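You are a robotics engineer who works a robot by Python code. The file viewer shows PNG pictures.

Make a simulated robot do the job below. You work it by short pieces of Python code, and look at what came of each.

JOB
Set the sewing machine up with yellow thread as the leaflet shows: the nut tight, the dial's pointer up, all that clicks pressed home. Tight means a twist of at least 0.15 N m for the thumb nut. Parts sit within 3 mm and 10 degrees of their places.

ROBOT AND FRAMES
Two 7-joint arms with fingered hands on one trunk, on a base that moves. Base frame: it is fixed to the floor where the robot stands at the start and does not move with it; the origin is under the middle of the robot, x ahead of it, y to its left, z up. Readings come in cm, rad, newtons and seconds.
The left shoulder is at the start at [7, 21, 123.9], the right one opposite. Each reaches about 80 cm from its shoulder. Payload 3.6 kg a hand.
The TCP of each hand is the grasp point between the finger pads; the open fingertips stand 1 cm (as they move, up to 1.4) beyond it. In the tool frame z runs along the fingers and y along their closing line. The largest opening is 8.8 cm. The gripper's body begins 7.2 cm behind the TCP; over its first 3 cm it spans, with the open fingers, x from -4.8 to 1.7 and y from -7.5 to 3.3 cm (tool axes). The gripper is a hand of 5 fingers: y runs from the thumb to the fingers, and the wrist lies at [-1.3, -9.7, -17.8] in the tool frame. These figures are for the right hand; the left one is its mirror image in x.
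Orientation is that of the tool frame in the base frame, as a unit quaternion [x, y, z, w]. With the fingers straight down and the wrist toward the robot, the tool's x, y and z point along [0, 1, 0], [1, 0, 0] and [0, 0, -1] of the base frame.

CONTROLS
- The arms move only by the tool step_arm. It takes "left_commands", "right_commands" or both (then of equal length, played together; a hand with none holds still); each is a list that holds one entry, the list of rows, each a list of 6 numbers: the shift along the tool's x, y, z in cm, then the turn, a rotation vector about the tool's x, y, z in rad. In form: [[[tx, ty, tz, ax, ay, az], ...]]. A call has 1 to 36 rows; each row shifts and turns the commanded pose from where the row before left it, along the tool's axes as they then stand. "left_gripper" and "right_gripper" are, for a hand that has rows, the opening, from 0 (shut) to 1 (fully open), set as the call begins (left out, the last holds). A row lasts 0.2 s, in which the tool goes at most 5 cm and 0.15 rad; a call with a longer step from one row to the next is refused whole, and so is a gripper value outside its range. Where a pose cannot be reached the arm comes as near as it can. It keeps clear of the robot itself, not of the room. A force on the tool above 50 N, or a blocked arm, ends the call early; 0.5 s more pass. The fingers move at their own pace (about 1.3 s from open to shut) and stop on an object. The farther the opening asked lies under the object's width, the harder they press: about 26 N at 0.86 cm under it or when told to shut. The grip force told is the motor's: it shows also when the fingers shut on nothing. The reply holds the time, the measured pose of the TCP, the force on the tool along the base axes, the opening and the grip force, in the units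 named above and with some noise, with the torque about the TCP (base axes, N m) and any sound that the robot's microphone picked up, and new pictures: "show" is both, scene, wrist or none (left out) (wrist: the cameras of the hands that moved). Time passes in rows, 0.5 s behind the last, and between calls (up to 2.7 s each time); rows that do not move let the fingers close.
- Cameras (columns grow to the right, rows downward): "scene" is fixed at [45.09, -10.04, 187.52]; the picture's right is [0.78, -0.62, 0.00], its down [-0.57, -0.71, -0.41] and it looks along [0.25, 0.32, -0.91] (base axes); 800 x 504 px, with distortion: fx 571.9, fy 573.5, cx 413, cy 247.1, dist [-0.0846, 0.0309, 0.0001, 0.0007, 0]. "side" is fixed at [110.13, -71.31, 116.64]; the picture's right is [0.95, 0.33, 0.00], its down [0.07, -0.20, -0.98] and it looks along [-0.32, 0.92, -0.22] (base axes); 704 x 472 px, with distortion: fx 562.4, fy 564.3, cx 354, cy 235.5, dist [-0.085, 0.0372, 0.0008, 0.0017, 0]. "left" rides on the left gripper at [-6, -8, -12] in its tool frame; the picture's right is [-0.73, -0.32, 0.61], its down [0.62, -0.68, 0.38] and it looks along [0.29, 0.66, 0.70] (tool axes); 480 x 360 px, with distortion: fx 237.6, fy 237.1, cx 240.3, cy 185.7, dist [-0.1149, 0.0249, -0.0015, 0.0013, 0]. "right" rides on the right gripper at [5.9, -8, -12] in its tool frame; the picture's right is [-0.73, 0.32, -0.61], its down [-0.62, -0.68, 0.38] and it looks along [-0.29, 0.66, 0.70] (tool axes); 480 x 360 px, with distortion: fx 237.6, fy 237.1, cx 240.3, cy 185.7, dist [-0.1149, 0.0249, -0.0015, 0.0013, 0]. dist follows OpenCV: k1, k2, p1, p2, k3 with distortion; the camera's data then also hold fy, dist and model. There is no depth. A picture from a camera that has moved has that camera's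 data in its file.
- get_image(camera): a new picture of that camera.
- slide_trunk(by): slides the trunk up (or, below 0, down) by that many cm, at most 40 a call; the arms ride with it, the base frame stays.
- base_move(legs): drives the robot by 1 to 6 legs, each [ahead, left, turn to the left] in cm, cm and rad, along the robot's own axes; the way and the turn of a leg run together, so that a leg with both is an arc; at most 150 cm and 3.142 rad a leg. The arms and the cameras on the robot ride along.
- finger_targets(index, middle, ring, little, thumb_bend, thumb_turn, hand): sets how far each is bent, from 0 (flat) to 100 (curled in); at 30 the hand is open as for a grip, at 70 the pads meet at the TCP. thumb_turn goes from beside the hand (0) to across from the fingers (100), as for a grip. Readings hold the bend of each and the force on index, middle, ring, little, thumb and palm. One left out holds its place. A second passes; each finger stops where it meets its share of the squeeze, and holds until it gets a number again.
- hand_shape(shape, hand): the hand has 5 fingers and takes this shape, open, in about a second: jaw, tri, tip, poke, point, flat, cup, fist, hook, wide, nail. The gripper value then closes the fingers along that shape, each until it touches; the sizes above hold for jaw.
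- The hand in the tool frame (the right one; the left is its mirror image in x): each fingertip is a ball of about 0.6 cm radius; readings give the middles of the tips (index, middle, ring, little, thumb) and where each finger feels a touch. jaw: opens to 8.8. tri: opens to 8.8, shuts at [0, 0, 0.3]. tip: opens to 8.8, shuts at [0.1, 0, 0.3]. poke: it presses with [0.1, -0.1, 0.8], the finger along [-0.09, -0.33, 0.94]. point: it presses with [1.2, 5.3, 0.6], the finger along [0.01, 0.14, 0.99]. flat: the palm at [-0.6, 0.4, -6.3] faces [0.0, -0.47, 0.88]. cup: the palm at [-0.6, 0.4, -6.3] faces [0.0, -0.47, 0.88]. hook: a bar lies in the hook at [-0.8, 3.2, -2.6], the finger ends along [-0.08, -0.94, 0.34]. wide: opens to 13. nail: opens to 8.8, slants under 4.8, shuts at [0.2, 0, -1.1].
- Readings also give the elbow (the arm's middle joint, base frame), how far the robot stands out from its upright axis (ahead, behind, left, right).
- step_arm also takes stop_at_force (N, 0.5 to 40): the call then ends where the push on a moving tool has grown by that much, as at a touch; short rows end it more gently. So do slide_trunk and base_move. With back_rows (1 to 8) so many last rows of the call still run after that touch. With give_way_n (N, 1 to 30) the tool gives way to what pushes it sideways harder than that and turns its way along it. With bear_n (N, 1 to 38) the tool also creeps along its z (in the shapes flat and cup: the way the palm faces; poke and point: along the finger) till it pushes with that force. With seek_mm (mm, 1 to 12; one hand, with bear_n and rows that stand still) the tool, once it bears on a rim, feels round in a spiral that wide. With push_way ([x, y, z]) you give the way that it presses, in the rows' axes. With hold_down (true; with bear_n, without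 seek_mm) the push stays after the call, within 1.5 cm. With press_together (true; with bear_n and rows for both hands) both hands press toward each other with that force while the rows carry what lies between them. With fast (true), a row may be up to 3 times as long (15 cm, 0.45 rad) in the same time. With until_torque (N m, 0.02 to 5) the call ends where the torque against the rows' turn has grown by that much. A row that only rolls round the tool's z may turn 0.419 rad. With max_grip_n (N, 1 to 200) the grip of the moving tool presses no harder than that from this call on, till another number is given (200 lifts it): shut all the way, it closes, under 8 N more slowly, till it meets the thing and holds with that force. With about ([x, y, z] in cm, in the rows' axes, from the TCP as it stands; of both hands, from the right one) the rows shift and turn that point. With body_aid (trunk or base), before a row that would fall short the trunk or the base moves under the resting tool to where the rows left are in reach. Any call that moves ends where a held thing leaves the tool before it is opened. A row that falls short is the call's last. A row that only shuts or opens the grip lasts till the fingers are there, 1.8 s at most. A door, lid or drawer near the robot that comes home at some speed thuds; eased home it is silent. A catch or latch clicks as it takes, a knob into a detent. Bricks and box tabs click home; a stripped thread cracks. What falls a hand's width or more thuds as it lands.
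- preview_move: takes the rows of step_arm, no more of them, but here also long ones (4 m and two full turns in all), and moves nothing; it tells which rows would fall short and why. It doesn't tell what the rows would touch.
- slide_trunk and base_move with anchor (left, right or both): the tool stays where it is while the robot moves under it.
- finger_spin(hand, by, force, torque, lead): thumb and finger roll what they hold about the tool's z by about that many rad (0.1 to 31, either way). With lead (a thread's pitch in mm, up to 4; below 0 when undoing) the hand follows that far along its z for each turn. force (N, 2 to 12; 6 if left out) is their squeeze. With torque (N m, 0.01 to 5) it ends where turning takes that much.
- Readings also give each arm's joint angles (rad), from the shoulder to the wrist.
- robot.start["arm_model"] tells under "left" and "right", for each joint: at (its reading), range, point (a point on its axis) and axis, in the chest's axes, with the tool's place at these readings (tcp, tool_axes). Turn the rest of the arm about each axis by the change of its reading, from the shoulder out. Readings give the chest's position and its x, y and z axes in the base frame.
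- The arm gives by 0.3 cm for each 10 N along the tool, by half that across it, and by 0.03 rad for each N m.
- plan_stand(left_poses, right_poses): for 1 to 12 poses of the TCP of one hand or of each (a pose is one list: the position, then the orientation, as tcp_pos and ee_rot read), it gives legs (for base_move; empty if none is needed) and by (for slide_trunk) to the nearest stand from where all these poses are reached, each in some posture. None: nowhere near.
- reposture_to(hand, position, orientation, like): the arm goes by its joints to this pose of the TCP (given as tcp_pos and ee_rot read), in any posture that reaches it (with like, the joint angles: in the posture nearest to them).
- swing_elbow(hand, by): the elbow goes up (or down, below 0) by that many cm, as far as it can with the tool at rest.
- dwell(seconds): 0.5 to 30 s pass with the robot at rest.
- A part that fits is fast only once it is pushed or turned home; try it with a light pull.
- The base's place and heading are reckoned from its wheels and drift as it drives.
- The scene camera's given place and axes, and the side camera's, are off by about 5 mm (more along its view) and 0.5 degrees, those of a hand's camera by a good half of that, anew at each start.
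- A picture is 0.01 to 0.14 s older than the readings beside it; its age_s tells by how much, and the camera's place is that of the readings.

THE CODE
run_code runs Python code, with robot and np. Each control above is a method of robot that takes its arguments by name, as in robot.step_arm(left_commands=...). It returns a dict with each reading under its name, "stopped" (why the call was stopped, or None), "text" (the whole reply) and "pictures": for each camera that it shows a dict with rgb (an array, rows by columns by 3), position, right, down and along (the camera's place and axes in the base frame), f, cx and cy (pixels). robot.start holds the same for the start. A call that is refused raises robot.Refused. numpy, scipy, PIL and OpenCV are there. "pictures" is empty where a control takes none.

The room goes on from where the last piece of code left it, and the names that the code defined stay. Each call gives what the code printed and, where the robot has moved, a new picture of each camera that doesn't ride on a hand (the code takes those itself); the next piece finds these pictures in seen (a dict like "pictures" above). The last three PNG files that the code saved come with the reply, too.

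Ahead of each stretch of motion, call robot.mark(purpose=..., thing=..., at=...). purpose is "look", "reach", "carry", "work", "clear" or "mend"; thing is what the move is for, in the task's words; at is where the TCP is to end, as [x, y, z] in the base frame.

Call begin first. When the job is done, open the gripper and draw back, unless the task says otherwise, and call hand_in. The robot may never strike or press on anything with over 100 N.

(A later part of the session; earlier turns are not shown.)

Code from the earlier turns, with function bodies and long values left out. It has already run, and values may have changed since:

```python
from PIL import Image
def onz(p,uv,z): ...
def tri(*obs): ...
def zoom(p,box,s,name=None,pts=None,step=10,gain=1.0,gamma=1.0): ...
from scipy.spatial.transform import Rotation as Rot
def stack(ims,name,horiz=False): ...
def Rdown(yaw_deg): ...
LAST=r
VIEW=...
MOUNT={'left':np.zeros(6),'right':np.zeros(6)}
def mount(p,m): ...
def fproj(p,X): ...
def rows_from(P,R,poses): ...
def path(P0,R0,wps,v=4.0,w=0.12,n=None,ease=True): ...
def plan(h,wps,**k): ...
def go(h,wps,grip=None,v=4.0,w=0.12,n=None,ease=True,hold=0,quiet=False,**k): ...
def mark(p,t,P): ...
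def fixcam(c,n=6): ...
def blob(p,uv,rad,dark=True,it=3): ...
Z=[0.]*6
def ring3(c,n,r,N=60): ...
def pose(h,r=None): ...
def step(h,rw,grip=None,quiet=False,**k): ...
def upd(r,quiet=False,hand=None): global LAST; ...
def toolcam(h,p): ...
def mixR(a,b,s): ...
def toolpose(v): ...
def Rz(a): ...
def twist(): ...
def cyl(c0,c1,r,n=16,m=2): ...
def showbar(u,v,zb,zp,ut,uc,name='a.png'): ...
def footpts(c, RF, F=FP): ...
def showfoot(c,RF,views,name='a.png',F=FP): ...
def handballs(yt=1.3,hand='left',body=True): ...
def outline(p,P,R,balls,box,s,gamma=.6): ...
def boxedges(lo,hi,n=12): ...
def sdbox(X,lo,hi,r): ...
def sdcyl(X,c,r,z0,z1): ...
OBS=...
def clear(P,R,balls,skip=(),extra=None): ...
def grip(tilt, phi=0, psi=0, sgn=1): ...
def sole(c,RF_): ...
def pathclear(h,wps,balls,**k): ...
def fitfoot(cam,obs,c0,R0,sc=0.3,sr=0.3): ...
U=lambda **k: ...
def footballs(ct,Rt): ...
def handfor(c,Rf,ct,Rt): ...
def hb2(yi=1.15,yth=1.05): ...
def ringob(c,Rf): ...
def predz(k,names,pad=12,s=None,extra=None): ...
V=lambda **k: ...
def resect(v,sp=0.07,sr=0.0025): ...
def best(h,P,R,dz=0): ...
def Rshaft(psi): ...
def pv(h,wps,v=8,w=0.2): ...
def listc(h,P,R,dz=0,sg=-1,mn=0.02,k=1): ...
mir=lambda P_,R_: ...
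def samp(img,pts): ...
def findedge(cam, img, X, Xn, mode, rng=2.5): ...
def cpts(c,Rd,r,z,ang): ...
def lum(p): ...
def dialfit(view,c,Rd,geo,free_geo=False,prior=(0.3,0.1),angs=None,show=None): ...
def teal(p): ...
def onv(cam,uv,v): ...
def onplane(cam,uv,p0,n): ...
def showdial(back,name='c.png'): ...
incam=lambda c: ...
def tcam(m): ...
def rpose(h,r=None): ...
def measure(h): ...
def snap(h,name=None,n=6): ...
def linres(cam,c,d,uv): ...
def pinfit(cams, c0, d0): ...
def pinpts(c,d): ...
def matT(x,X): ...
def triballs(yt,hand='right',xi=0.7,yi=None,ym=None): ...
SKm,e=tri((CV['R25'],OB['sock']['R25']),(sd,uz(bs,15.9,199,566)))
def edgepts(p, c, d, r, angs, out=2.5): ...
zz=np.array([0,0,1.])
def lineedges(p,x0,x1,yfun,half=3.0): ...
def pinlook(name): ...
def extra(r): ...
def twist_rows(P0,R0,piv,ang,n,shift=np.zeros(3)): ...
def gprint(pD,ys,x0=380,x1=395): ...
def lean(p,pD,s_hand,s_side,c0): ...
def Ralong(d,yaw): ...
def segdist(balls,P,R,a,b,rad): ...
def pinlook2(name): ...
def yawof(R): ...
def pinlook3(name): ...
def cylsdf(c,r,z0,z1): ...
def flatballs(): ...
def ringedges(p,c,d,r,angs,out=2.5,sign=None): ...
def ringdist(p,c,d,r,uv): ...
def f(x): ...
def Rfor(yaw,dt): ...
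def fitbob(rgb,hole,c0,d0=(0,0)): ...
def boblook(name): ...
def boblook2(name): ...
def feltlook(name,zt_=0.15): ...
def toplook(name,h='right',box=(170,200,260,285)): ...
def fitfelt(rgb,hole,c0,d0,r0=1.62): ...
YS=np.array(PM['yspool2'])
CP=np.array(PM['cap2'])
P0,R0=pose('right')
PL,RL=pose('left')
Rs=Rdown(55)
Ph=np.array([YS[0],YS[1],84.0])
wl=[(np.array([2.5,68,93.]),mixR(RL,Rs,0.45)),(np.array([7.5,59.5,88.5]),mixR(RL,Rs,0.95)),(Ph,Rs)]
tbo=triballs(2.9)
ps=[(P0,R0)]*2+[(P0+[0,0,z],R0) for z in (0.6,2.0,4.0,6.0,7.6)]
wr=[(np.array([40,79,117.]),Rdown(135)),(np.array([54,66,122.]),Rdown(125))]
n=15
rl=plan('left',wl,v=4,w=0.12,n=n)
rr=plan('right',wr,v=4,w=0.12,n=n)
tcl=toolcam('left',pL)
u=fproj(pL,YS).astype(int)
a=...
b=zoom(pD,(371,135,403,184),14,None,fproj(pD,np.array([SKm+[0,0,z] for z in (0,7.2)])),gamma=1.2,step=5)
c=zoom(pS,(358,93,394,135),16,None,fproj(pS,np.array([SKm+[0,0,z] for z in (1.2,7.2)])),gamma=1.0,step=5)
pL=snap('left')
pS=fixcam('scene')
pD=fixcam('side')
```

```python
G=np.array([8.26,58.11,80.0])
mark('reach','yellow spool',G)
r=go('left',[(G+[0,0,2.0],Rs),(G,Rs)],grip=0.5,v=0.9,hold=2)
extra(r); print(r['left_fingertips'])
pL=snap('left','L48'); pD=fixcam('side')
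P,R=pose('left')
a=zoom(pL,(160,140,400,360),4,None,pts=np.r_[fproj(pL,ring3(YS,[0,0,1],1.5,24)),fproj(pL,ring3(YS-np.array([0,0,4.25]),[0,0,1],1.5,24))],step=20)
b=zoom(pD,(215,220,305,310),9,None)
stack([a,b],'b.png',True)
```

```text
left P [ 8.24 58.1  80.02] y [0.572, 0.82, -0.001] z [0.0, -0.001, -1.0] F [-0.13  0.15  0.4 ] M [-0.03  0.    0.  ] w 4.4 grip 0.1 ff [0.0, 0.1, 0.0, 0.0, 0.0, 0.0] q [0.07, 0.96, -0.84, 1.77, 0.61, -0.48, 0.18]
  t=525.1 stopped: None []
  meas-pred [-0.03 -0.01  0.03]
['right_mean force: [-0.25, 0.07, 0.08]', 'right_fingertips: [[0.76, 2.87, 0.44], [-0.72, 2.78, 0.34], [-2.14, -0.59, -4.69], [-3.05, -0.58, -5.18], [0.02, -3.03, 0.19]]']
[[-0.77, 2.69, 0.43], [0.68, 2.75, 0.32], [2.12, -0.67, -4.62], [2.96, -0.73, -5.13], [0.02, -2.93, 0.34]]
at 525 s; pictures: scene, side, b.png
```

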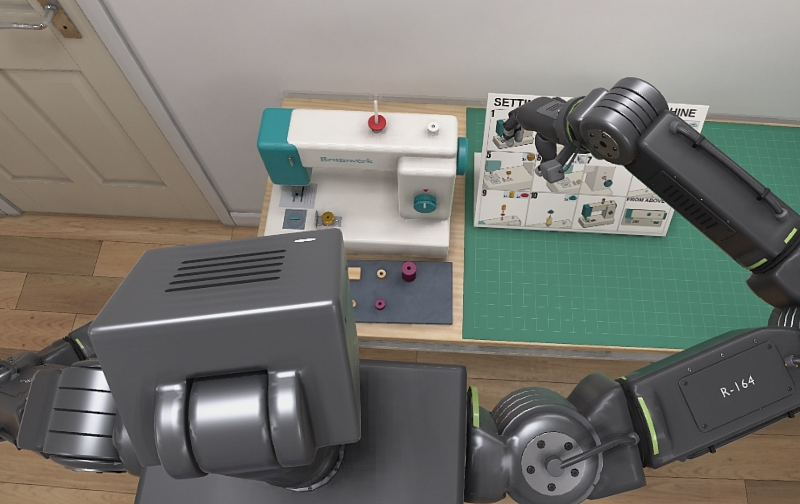

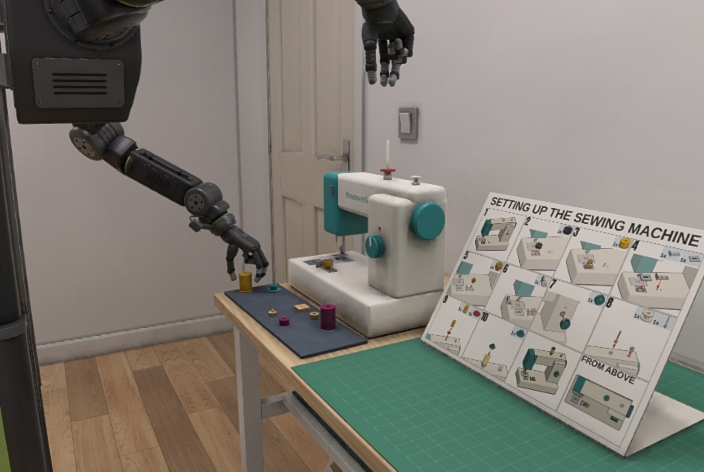

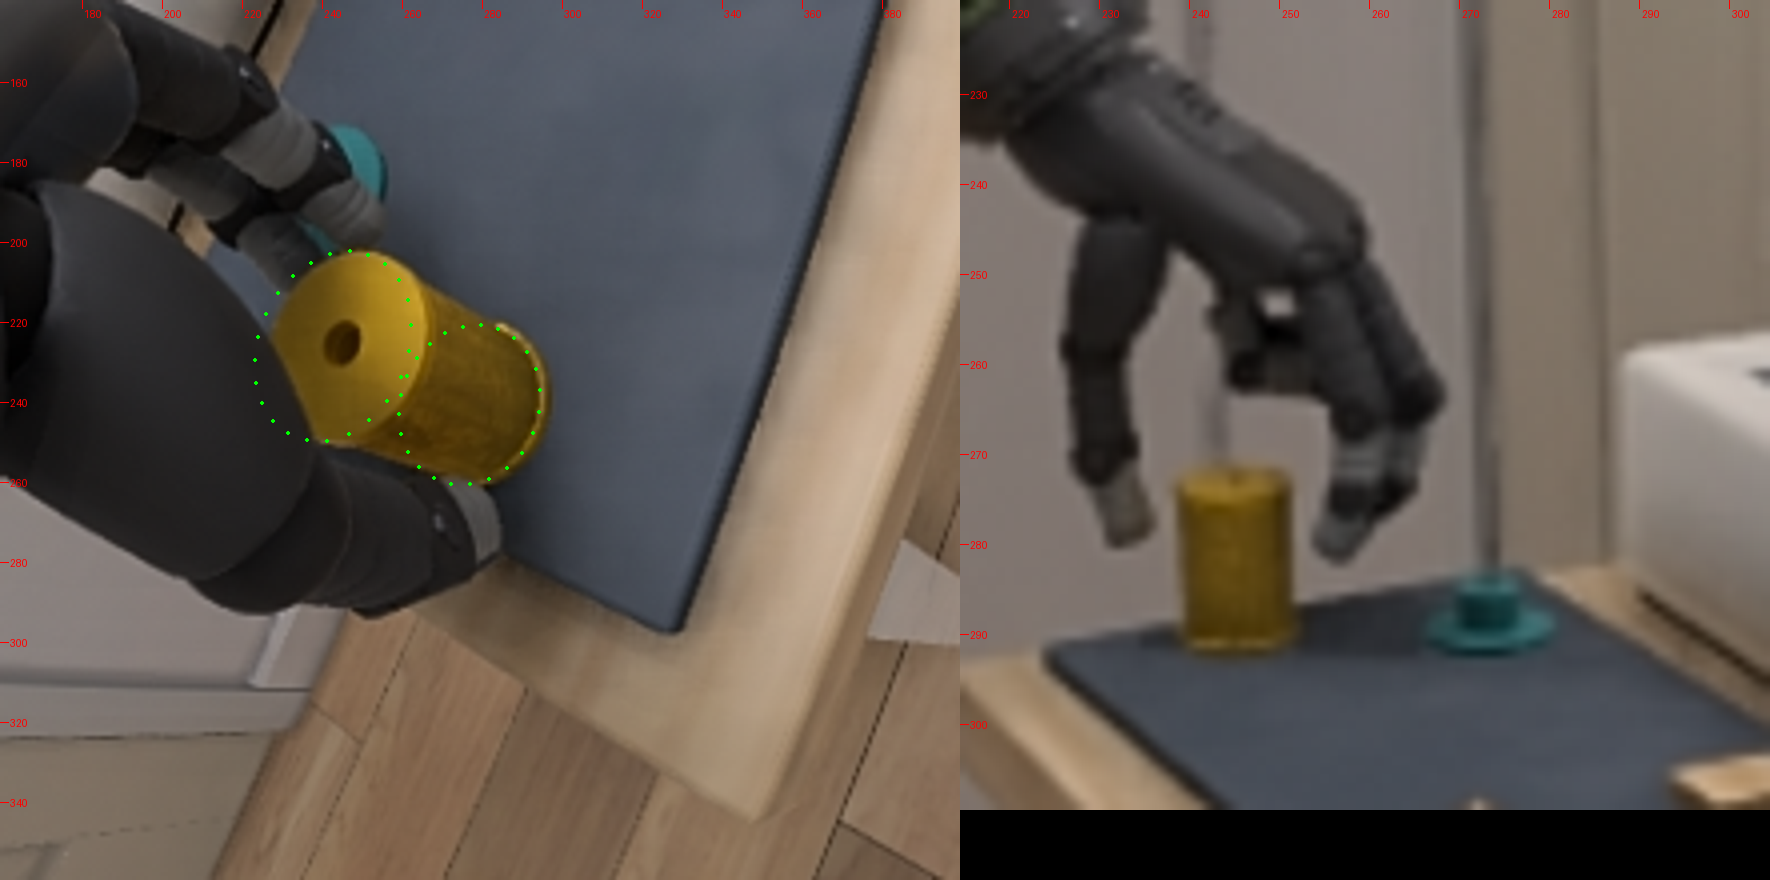

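```python
p47=mount(VIEW['L47'][0],MOUNT['left']); p48=mount(VIEW['L48'][0],MOUNT['left'])
h47=blob(p47,(275.3,240.8),8); h48=blob(p48,(244.8,225.0),9)
print(h47,h48)
X,e=tri((p47,h47),(p48,h48)); print(X,e)
for z in (80.5,80.65,80.8,80.9): print(z,onz(p47,h47,z),onz(p48,h48,z), R.T@(onz(p48,h48,z)-P))
print(fproj(pD,YS),fproj(pD,X), fproj(pD,P))
tips=np.array(LAST['left_fingertips'])
print(fproj(pD,P+tips@R.T))
print(fproj(p48,P+tips@R.T))
```

```text
(np.float64(275.30547092251317), np.float64(241.03551254950602)) (np.float64(244.91656983675125), np.float64(225.46101294073526))
[ 8.3  58.61 80.01] [array([ 0.2, -0.4]), array([-0.2,  0.5])]
80.5 [ 8.27 58.3  80.5 ] [ 8.34 58.19 80.5 ] [-0.03  0.12 -0.48]
80.65 [ 8.27 58.2  80.65] [ 8.34 58.06 80.65] [-0.11  0.02 -0.63]
80.8 [ 8.28 58.11 80.8 ] [ 8.34 57.93 80.8 ] [-0.18 -0.09 -0.78]
80.9 [ 8.28 58.04 80.9 ] [ 8.34 57.85 80.9 ] [-0.23 -0.15 -0.88]
[245.3  272.71] [247.56 276.09] [245.4  276.27]
[[255.87 279.42]
 [257.8  277.17]
 [244.43 254.49]
 [245.14 251.48]
 [233.27 277.25]]
[[248.03 194.56]
 [232.26 205.54]
 [172.04 239.68]
 [154.24 247.05]
 [270.43 271.14]]
at 525 s; pictures: none, as the robot has not moved
```

```python
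mark('reach','yellow spool',G)
r=step('left',[Z]*1,grip=0.0,max_grip_n=7)
extra(r); print(r['left_fingertips'])
pL=snap('left','L49'); pD=fixcam('side')
P,R=pose('left')
a=zoom(pL,(160,140,400,360),4,None,pts=np.r_[fproj(pL,ring3(YS,[0,0,1],1.5,24)),fproj(pL,ring3(YS-np.array([0,0,4.25]),[0,0,1],1.5,24))],step=20)
b=zoom(pD,(215,220,305,310),9,None)
stack([a,b],'b.png',True)
```

```text
left P [ 8.23 58.1  80.02] y [0.572, 0.821, -0.001] z [0.0, -0.002, -1.0] F [-1.17  0.57 -0.1 ] M [-0.01  0.03 -0.02] w 2.31 grip 5.3 ff [3.5, 1.3, 0.0, 0.0, 4.9, 0.0] q [0.07, 0.96, -0.84, 1.77, 0.61, -0.48, 0.18]
  t=526.6 stopped: None []
  meas-pred [-0.02 -0.01  0.01]
['right_mean force: [0.04, -0.03, 0.19]', 'right_fingertips: [[0.76, 2.87, 0.44], [-0.72, 2.78, 0.34], [-2.14, -0.59, -4.69], [-3.05, -0.58, -5.18], [0.02, -3.03, 0.19]]']
[[-0.8, 1.52, 0.37], [0.72, 1.59, 0.31], [2.09, -0.64, -4.89], [3.01, -0.69, -5.38], [-0.03, -1.98, 0.17]]
at 527 s; pictures: scene, side, b.png
```

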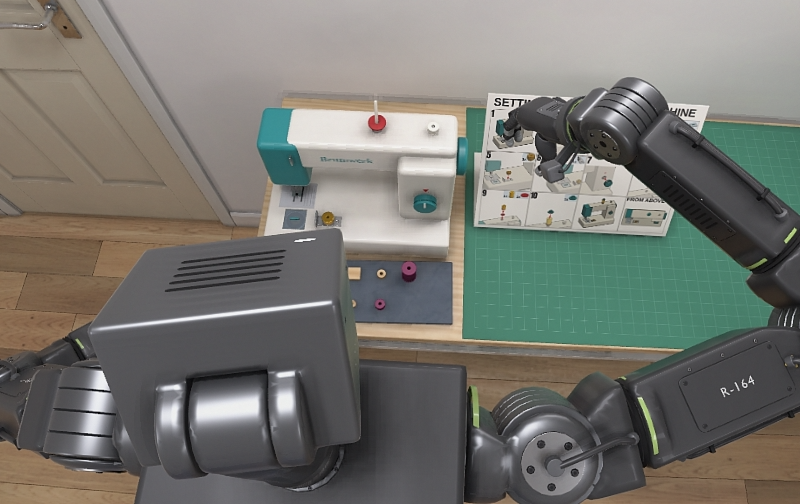

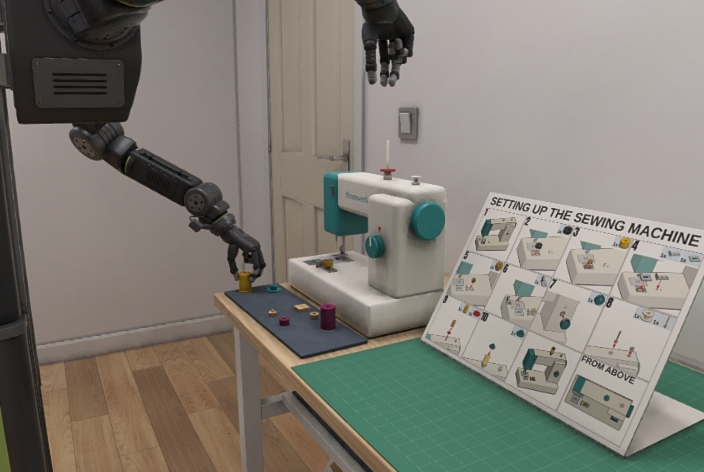

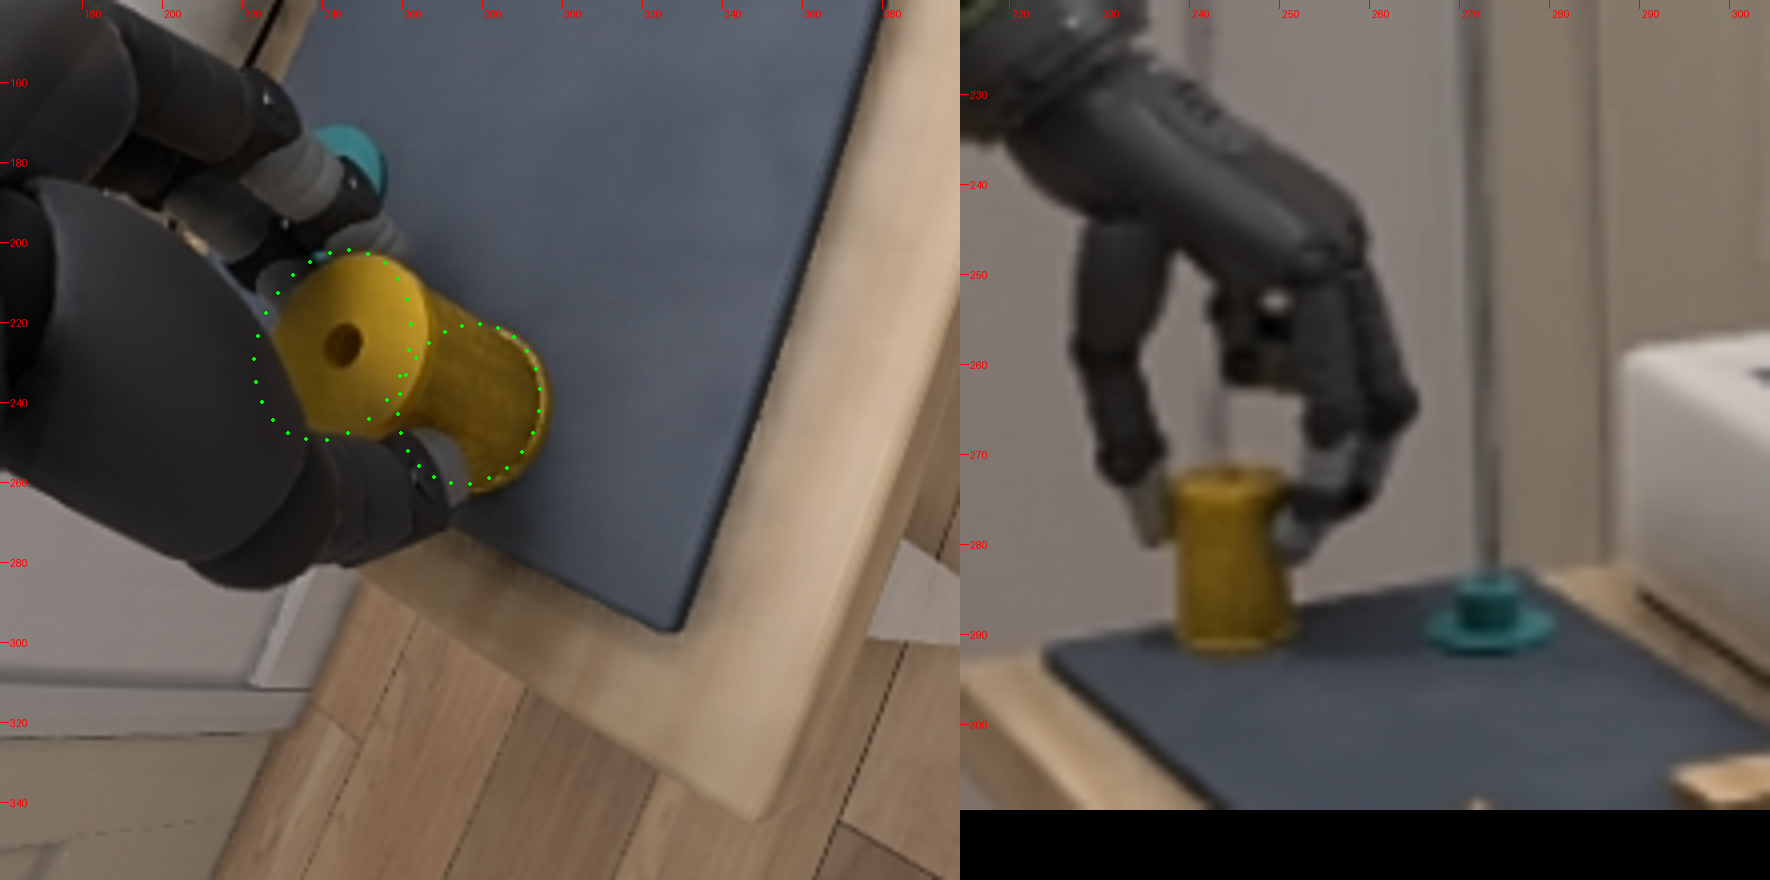

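```python
p49=pL; R49=R.copy(); P49=P.copy()
h49=blob(pL,(244.8,225.5),9); print(h49)
sb=np.r_[triballs(1.6,'left'),np.array([[0,0,z,1.55] for z in np.arange(0.5,2.1,0.3)])]
PTn=np.array([31.13,81.88,111.4])
H=np.array([31.13,81.88,116.0])
wps=[(np.array([8.3,58.2,84.0]),Rs),(np.array([12,61,99.0]),Rs),(np.array([20,69,113.0]),Rs),(np.array([28.5,79,117.0]),Rs),(H+[0,0,0.5],Rs)]
pathclear('left',wps,sb,skip=('yspool','mat','table'))
print(pv('left',wps,v=4,w=0.12))
print(list(OBS))
ps=path(P,R,wps,v=4.0)
print(np.array([p for p,_ in ps]))
```

```text
(np.float64(244.9281917828199), np.float64(226.00879681990804))
min clearance 1.50 rod at [ 31.13  81.88 116.5 ] step 111 of 112
(16, 'every row is in reach')
['head', 'bed', 'arm', 'col', 'mat', 'needle', 'bar', 'lever', 'cap', 'yspool', 'pspool', 'pin', 'pbob', 'ped', 'nut', 'fence', 'rib', 'dialm', 'rod', 'collar', 'winder', 'stand', 'feltm']
[[  8.24  58.12  81.41]
 [  8.31  58.21  84.18]
 [  8.75  58.56  88.09]
 [  9.65  59.21  91.89]
 [ 10.8   60.06  95.58]
 [ 12.07  61.06  99.2 ]
 [ 13.45  62.29 102.7 ]
 [ 15.    63.79 106.01]
 [ 16.74  65.56 109.09]
 [ 18.74  67.66 111.79]
 [ 21.04  70.16 113.8 ]
 [ 23.4   72.93 115.36]
 [ 25.81  75.85 116.5 ]
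 [ 28.36  78.84 117.  ]
 [ 30.21  80.88 116.77]
 [ 31.13  81.88 116.5 ]]
at 527 s; pictures: scene, side
```

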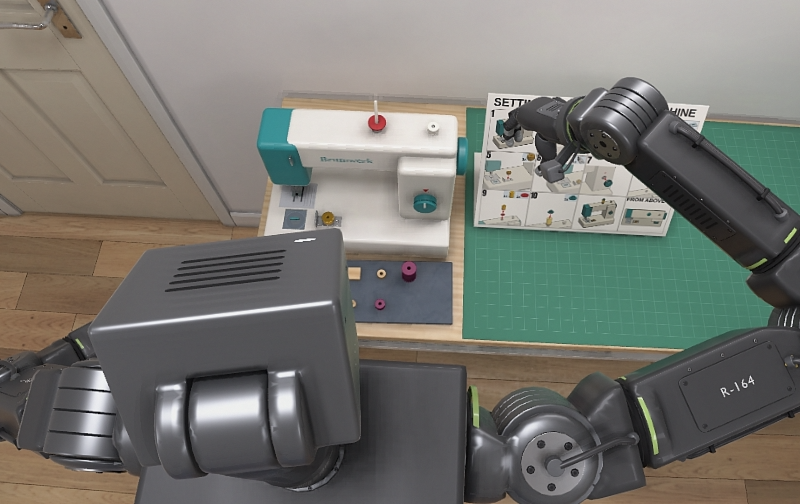

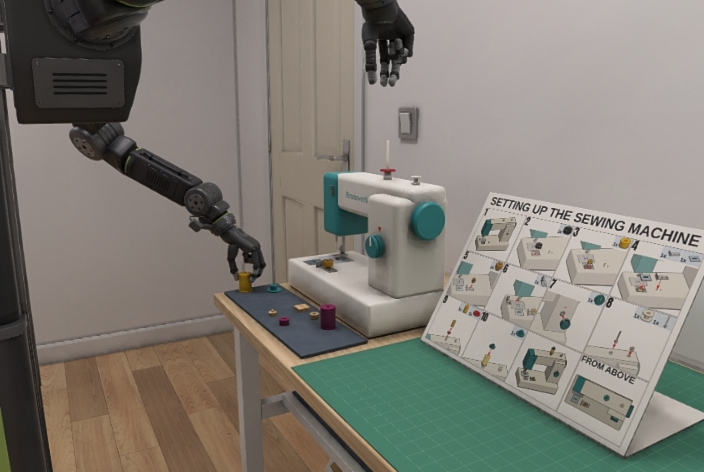

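```python
H=np.array([31.13,81.88,115.7])
mark('carry','yellow spool',H)
P,R=pose('left')
wps=[(np.array([8.3,58.2,84.0]),Rs),(np.array([12,61,99.0]),Rs),(np.array([20,69,113.2]),Rs),(np.array([28.5,79,117.4]),Rs),(H+[0,0,1.0],Rs)]
ps=[(P+[0,0,0.5],Rs)]+path(P+[0,0,0.5],Rs,wps,v=3.8)+[(H+[0,0,dz],Rs) for dz in (0.6,0.25,0.0,0,0)]
r=step('left',rows_from(P,R,ps))
extra(r); print(r['left_fingertips'])
pL=snap('left','L50'); pD=fixcam('side',10); pS=fixcam('scene',10)
P,R=pose('left')
a=zoom(pL,(200,160,400,360),4,None,step=20)
b=zoom(pD,(360,100,415,185),10,None)
c=zoom(pS,(345,55,405,140),10,None)
stack([a,b,c],'b.png',True)
```

```text
left P [ 31.11  81.76 115.64] y [0.579, 0.815, 0.005] z [-0.001, 0.006, -1.0] F [-0.52 -0.46 -0.6 ] M [-0.01 -0.06 -0.03] w 1.98 grip 6.9 ff [5.1, 2.2, 0.0, 0.1, 7.0, 0.1] q [1.44, 0.39, -1.31, 1.42, 1.16, -1.16, 0.42]
  t=532.2 stopped: None []
  meas-pred [-0.03 -0.13 -0.06]
['right_mean force: [-0.01, -0.22, 0.09]', 'right_fingertips: [[0.76, 2.87, 0.44], [-0.72, 2.78, 0.34], [-2.14, -0.59, -4.69], [-3.05, -0.58, -5.18], [0.02, -3.03, 0.19]]']
[[-0.66, 1.56, 0.44], [0.72, 1.49, 0.27], [2.1, -0.36, -5.47], [3.12, -0.36, -5.88], [-0.03, -2.02, 0.31]]
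at 532 s; pictures: scene, side, b.png
```

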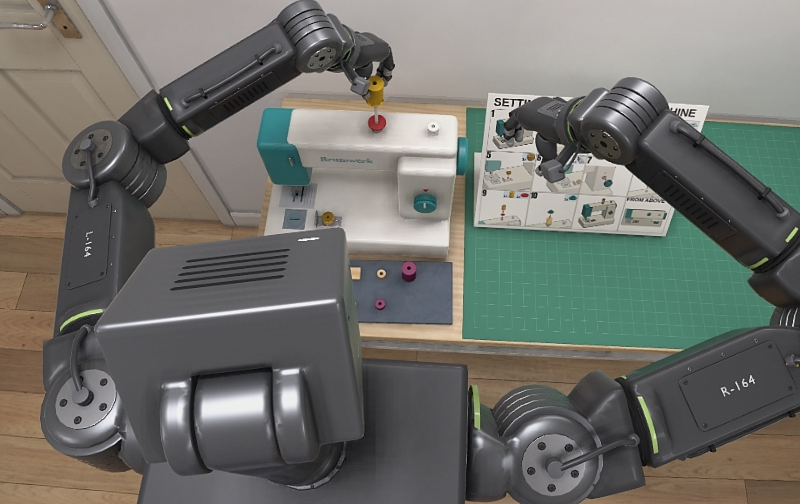

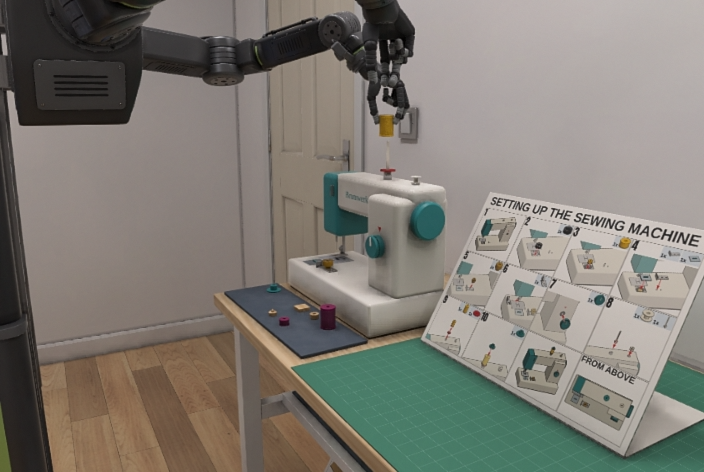

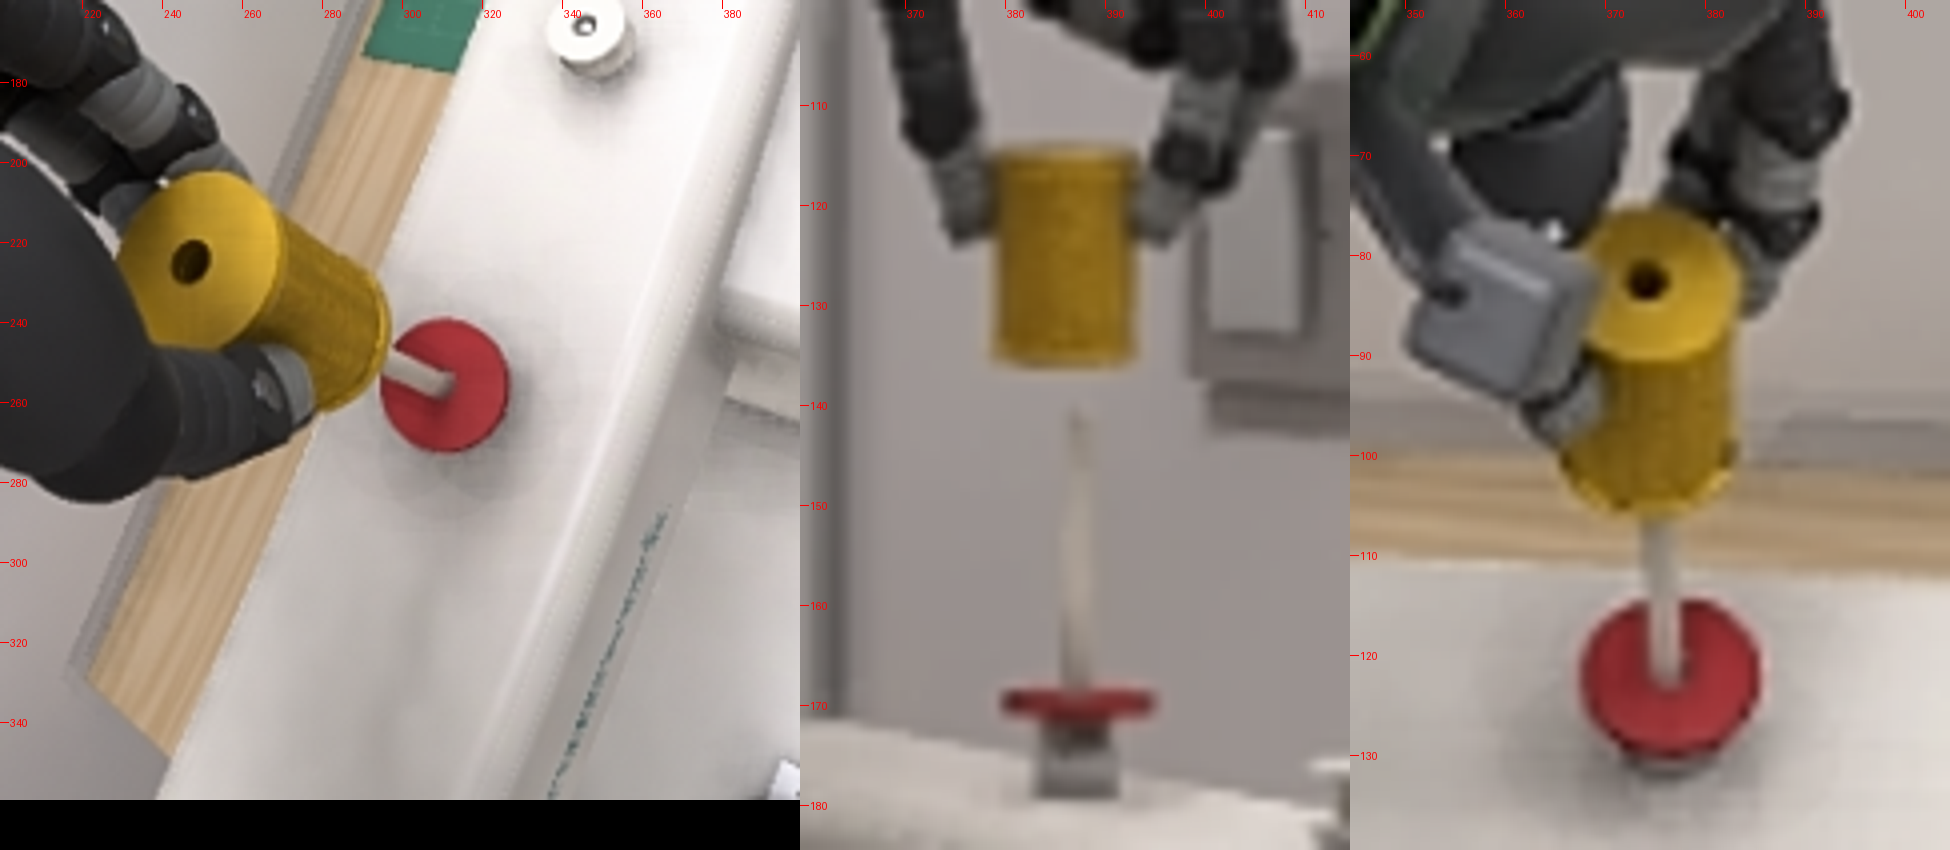

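```python
def rowcent(p,ys,x0,x1,chan):
    im=np.asarray(p['rgb']).astype(float); out=[]
    for y in ys:
        v=chan(im[y,x0:x1]); bg=0.5*(v[:2].mean()+v[-2:].mean()); d=v-bg
        if abs(d.min())>abs(d.max()): d=-d
        # half-level edges
        i=np.where(d>0.5*np.percentile(d,70))[0]; 
        lv=0.5*np.median(d[i]); i=np.where(d>lv)[0]; a,b=i[0],i[-1]
        xa=a-(d[a]-lv)/(d[a]-d[a-1]); xb=b+(d[b]-lv)/(d[b]-d[b+1])
        out.append((y,x0+(xa+xb)/2,xb-xa))
    return np.array(out)
blue=lambda a:a[:,2]
print(rowcent(pD,range(125,136),373,397,blue).round(2))
im=np.asarray(pD['rgb']).astype(float)
print(im[110:142,386,2].round())
gprint(pD,range(138,168,2),382,393)
print(blob(pS,(374.2,82.5),4.5))
```

```text
[[125.   386.08  13.88]
 [126.   386.11  13.96]
 [127.   386.12  13.95]
 [128.   386.12  13.91]
 [129.   386.1   13.87]
 [130.   386.08  13.85]
 [131.   385.98  13.67]
 [132.   385.94  13.64]
 [133.   385.89  13.82]
 [134.   385.95  13.92]
 [135.   385.95  14.04]]
[155. 155. 154. 149. 106.  80.  35.  27.  20.  26.  27.  18.  20.  24.  26.  23.  26.  24.  27.  24.  25.  24.  23.  28.  20.  43.  71. 136. 148. 148. 147. 140.]
    [382 383 384 385 386 387 388 389 390 391 392]
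138 [153 153 154 154 154 153 153 152 151 151 150]
140 [152 152 152 153 152 148 154 152 150 149 149]
142 [151 151 152 151 145 129 136 145 148 148 148]
144 [151 150 150 151 146 137 138 145 148 148 148]
146 [150 150 150 150 148 143 141 144 147 147 147]
148 [150 149 149 149 148 151 150 147 146 146 146]
150 [149 149 148 148 149 154 154 147 145 145 146]
152 [148 148 148 148 152 157 155 148 145 146 146]
154 [148 148 147 146 156 158 156 147 145 146 145]
156 [146 148 147 147 154 159 157 148 145 145 146]
158 [147 147 147 146 151 159 159 150 145 145 145]
160 [146 147 147 147 147 155 155 147 144 145 146]
162 [146 146 146 146 134 145 149 147 145 145 145]
164 [146 146 147 146 127 138 142 146 146 146 145]
166 [145 146 147 147 119 125 130 142 146 146 146]
(np.float64(374.09250488734773), np.float64(82.51728779475204))
at 532 s; pictures: none, as the robot has not moved
```

```python
T,e=tri((pS,(374.09,82.52)),(pD,(386.05,114.7))); print('top',T,e)
PTn,e=tri((pS,(375.0,100.7)),(pD,(387.5,140.0))); print('pin tip',PTn,e)
print('hand cam: top hole',blob(pL,(247,224.7),9),'proj',fproj(pL,T))
print(R.T@(T-P))
B=T-np.array([0,0,4.3])
pts=lambda p:np.r_[fproj(p,ring3(T,[0,0,1],1.48,24)),fproj(p,ring3(B,[0,0,1],1.48,24))]
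a=zoom(pL,(220,190,330,280),7,None,step=10,pts=np.r_[pts(pL),fproj(pL,np.linspace(PTn,[31.0,82.0,105.45],12))])
b=zoom(pD,(372,108,402,150),16,None,pts=pts(pD))
c=zoom(pS,(358,70,392,112),18,None,pts=pts(pS))
stack([a,b,c],'b.png',True)
```

```text
top [ 31.31  81.39 116.45] [array([-0. ,  0.1]), array([ 0., -0.])]
pin tip [ 31.15  81.87 111.36] [array([ 0.1, -0.1]), array([-0.1,  0.1])]
hand cam: top hole (np.float64(247.06419300811663), np.float64(225.20604469351278)) proj [248.87 223.65]
[-0.38 -0.17 -0.81]
at 532 s; pictures: b.png
```

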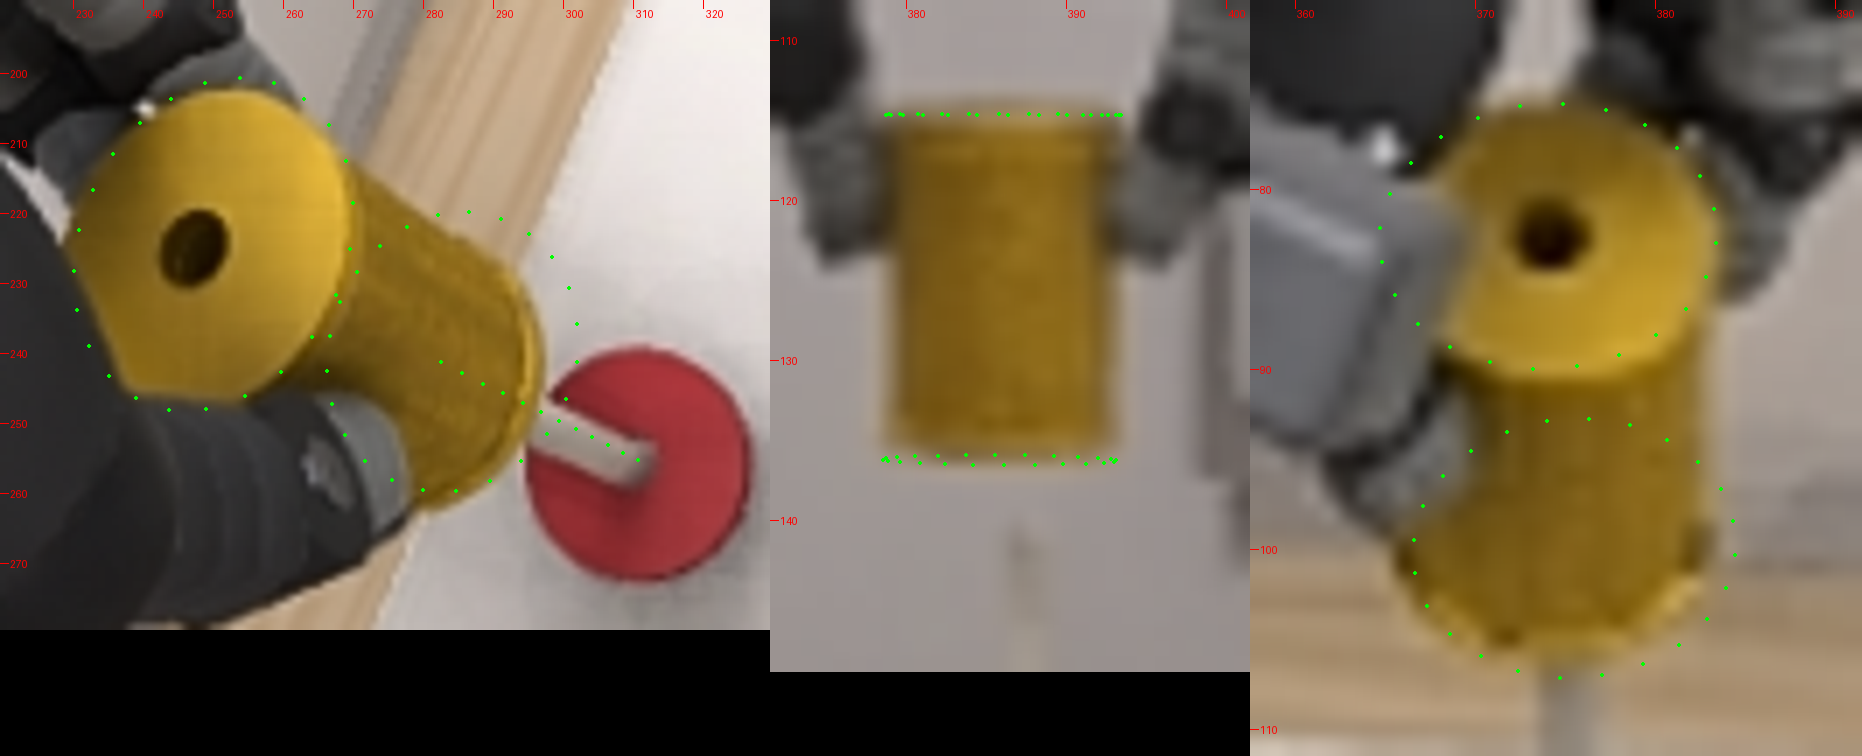

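```python
from scipy.optimize import least_squares
def yel(p):
    im=np.asarray(p['rgb']).astype(float); q=dict(p); v=255*(im[...,2]+5)/(im[...,0]+5); q['rgb']=np.stack([v]*3,-1); return q
def blu(p):
    im=np.asarray(p['rgb']).astype(float); q=dict(p); v=im[...,2]; q['rgb']=np.stack([v]*3,-1); return q
def rimfit(p,B0,d,r,sel,out=3.0,free_r=False,f=blu):
    B=B0.copy()
    for it in range(3):
        angs=[a for a in np.linspace(0,2*np.pi,72,endpoint=False)]
        E=ringedges(f(p),B,d,r,angs,out=out if it==0 else 1.5,sign=1); c=fproj(p,B)
        uv=np.array([u for u,s in E if sel(u-c,u) and s>6])
        fun=lambda x:ringdist(p,np.array([x[0],x[1],B0[2]]),d,x[2] if free_r else r,uv)
        s=least_squares(fun,[B[0],B[1],r],loss='soft_l1',f_scale=0.2,diff_step=1e-4); B=np.array([s.x[0],s.x[1],B0[2]]); 
        if free_r: r=s.x[2]
    return B,r,uv,np.std(s.fun)
dz=np.array([0,0,1.])
Bs,rs,uvs,sd=rimfit(pS,B+[-0.2,0.1,0],dz,1.48,lambda d,u:d[1]>0.5 and not (372.5<u[0]<378)); print('scene',Bs,rs,len(uvs),sd,fproj(pS,Bs))
Bs2,rs,uvs,sd=rimfit(pS,Bs,dz,1.48,lambda d,u:d[1]>0.5 and not (372.5<u[0]<378),free_r=True); print('scene',Bs2,rs,len(uvs),sd,fproj(pS,Bs2))
Bl,rl,uvl,sd=rimfit(pL,B+[-0.3,0.1,0],dz,1.48,lambda d,u:(d@np.array([.9,.43]))>2 and u[0]>280 and not(243<u[1]<252),out=5); print('hand',Bl,rl,len(uvl),sd,fproj(pL,Bl))
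Tl=onz(pL,(247.06,225.2),T[2]); print('hand top',Tl,'lean',Tl-Bl)
# reference: upright on the mat
B0=np.array([8.3,58.0,76.55]); 
Bl0,rl0,uvl0,sd=rimfit(p49,B0,dz,1.48,lambda d,u:(d@np.array([.9,.43]))>2 and u[0]>280,out=5,f=lambda p:yel(p)); Tl0=onz(p49,h49,80.85); print('ref',Bl0,Tl0,Tl0-Bl0,len(uvl0),sd)
Bt,e=tri((pS,fproj(pS,Bs)),(pD,(386.0,135.8))); print('bottom',Bt,e,'lean',T-Bt)
a=zoom(pL,(260,210,330,280),9,None,step=10,pts=uvl)
b=zoom(p49,(260,210,330,280),9,None,step=10,pts=uvl0)
c=zoom(pS,(358,80,392,112),18,None,pts=uvs)
stack([a,b,c],'b.png',True)
```

```text
scene [ 31.01  81.66 112.15] 1.48 27 0.4263287726969877 [373.85  98.5 ]
scene [ 31.02  81.7  112.15] 1.5069179217826865 27 0.4304330096080468 [373.9   98.34]
hand [ 30.97  81.63 112.15] 1.48 23 0.21690263324272346 [278.9  242.43]
hand top [ 31.18  81.47 116.45] lean [ 0.21 -0.16  4.3 ]
ref [ 8.21 57.82 76.55] [ 8.3  57.86 80.85] [0.09 0.04 4.3 ] 29 0.5612328385299169
bottom [ 31.02  81.61 112.22] [array([ 0., -0.]), array([-0.,  0.])] lean [ 0.29 -0.22  4.23]
at 532 s; pictures: b.png
```

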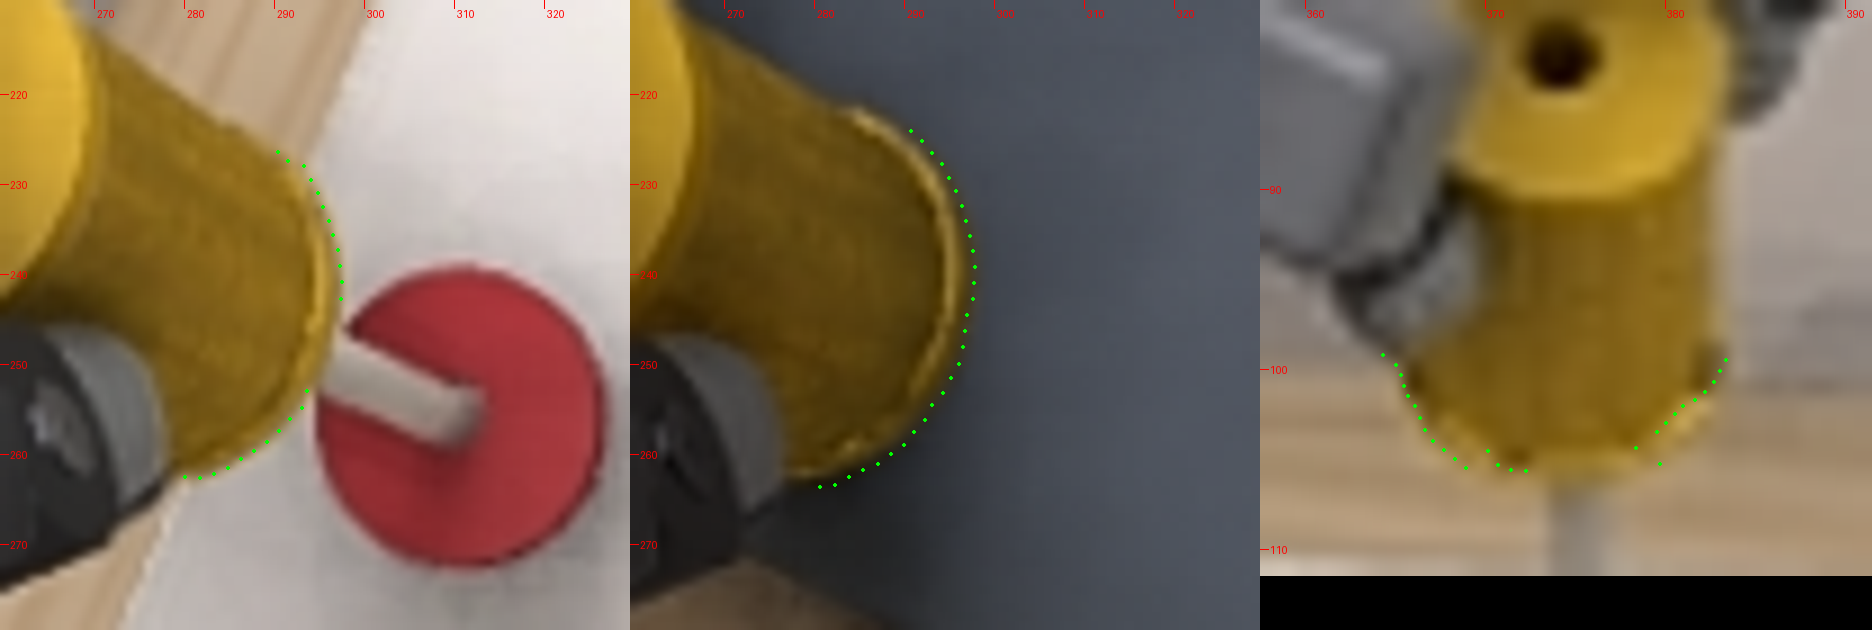

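```python
def rot_to(a,b):
    a=np.array(a,float)/np.linalg.norm(a); b=np.array(b,float)/np.linalg.norm(b); c=np.cross(a,b); s=np.linalg.norm(c)
    return Rot.from_rotvec(c/s*np.arctan2(s,a@b)).as_matrix() if s>1e-9 else np.eye(3)
P,R=pose('left')
Bm=np.array([31.02,81.61,112.2]); bt=R.T@(Bm-P); at=R.T@np.array([0.25,-0.19,4.27]); print(bt,at)
Rn=rot_to(R@at,[0.04,-0.03,4.27])@R
Bn=np.array([31.15,81.87,111.68]); Pn=Bn-Rn@bt
Pc,Rcm=H.copy(),Rs   # last commanded pose
print(Pn,Pn-Pc)
mark('carry','yellow spool',Pn)
rows=rows_from(Pc,Rcm,path(Pc,Rcm,[(Pn,Rn)],n=4))+[Z]*3
r=step('left',rows); extra(r)
pL=snap('left','L51'); pD=fixcam('side',10); pS=fixcam('scene',10)
P,R=pose('left')
a=zoom(pL,(220,190,330,280),7,None,step=10)
b=zoom(pD,(372,108,402,150),16,None)
c=zoom(pS,(358,70,392,112),18,None)
stack([a,b,c],'b.png',True)
print(rowcent(pD,range(127,138),373,397,blue).round(2))
print(np.asarray(pD['rgb']).astype(float)[110:145,387,2].round())
gprint(pD,range(140,148,1),382,393)
print(blob(pS,(374.2,83),4.5),blob(pL,(247,224.7),9))
```

```text
[-0.03 -0.18  3.44] [-0.3   0.01 -4.27]
[ 31.07  82.14 115.11] [-0.06  0.26 -0.59]
left P [ 31.1   81.99 115.07] y [0.581, 0.814, 0.007] z [0.046, -0.025, -0.999] F [ 0.49 -0.1   0.3 ] M [ 0.03 -0.03 -0.03] w 1.98 grip 7.6 ff [5.0, 2.1, 0.0, 0.0, 7.0, 0.0] q [1.42, 0.39, -1.28, 1.39, 1.2, -1.13, 0.38]
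  t=533.7 stopped: None []
  meas-pred [ 0.11 -0.06  0.03]
['right_mean force: [0.05, 0.05, 0.23]', 'right_fingertips: [[0.76, 2.87, 0.44], [-0.72, 2.78, 0.34], [-2.14, -0.59, -4.69], [-3.05, -0.58, -5.18], [0.02, -3.03, 0.19]]']
[[127.   387.23  13.28]
 [128.   387.15  13.48]
 [129.   387.12  13.54]
 [130.   387.09  13.57]
 [131.   387.07  13.58]
 [132.   387.05  13.58]
 [133.   387.    13.53]
 [134.   386.94  13.63]
 [135.   386.87  13.82]
 [136.   386.87  13.84]
 [137.   386.87  13.55]]
[155. 155. 155. 155. 155. 153. 146. 123.  70.  26.  18.  20.  29.  24.  18.  23.  24.  27.  24.  26.  27.  26.  23.  23.  21.  26.  30.  16.  60.  94. 108.  85.  84.  88.  95.]
    [382 383 384 385 386 387 388 389 390 391 392]
140 [151 151 150 150 148 123 122 142 147 146 147]
141 [151 151 151 152 139  95  99 129 147 147 148]
142 [152 151 150 152 138  93  98 127 146 148 147]
143 [151 151 151 152 139  98 103 130 147 148 147]
144 [150 150 151 151 139 105 110 132 147 148 148]
145 [150 150 150 150 138 122 126 139 147 148 148]
146 [150 150 150 150 142 133 134 142 147 147 148]
147 [150 149 149 150 144 135 136 143 146 147 146]
(np.float64(373.9003549559486), np.float64(83.38177704241086)) (np.float64(247.09086022166775), np.float64(225.23213939689236))
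at 534 s; pictures: scene, side, b.png
```

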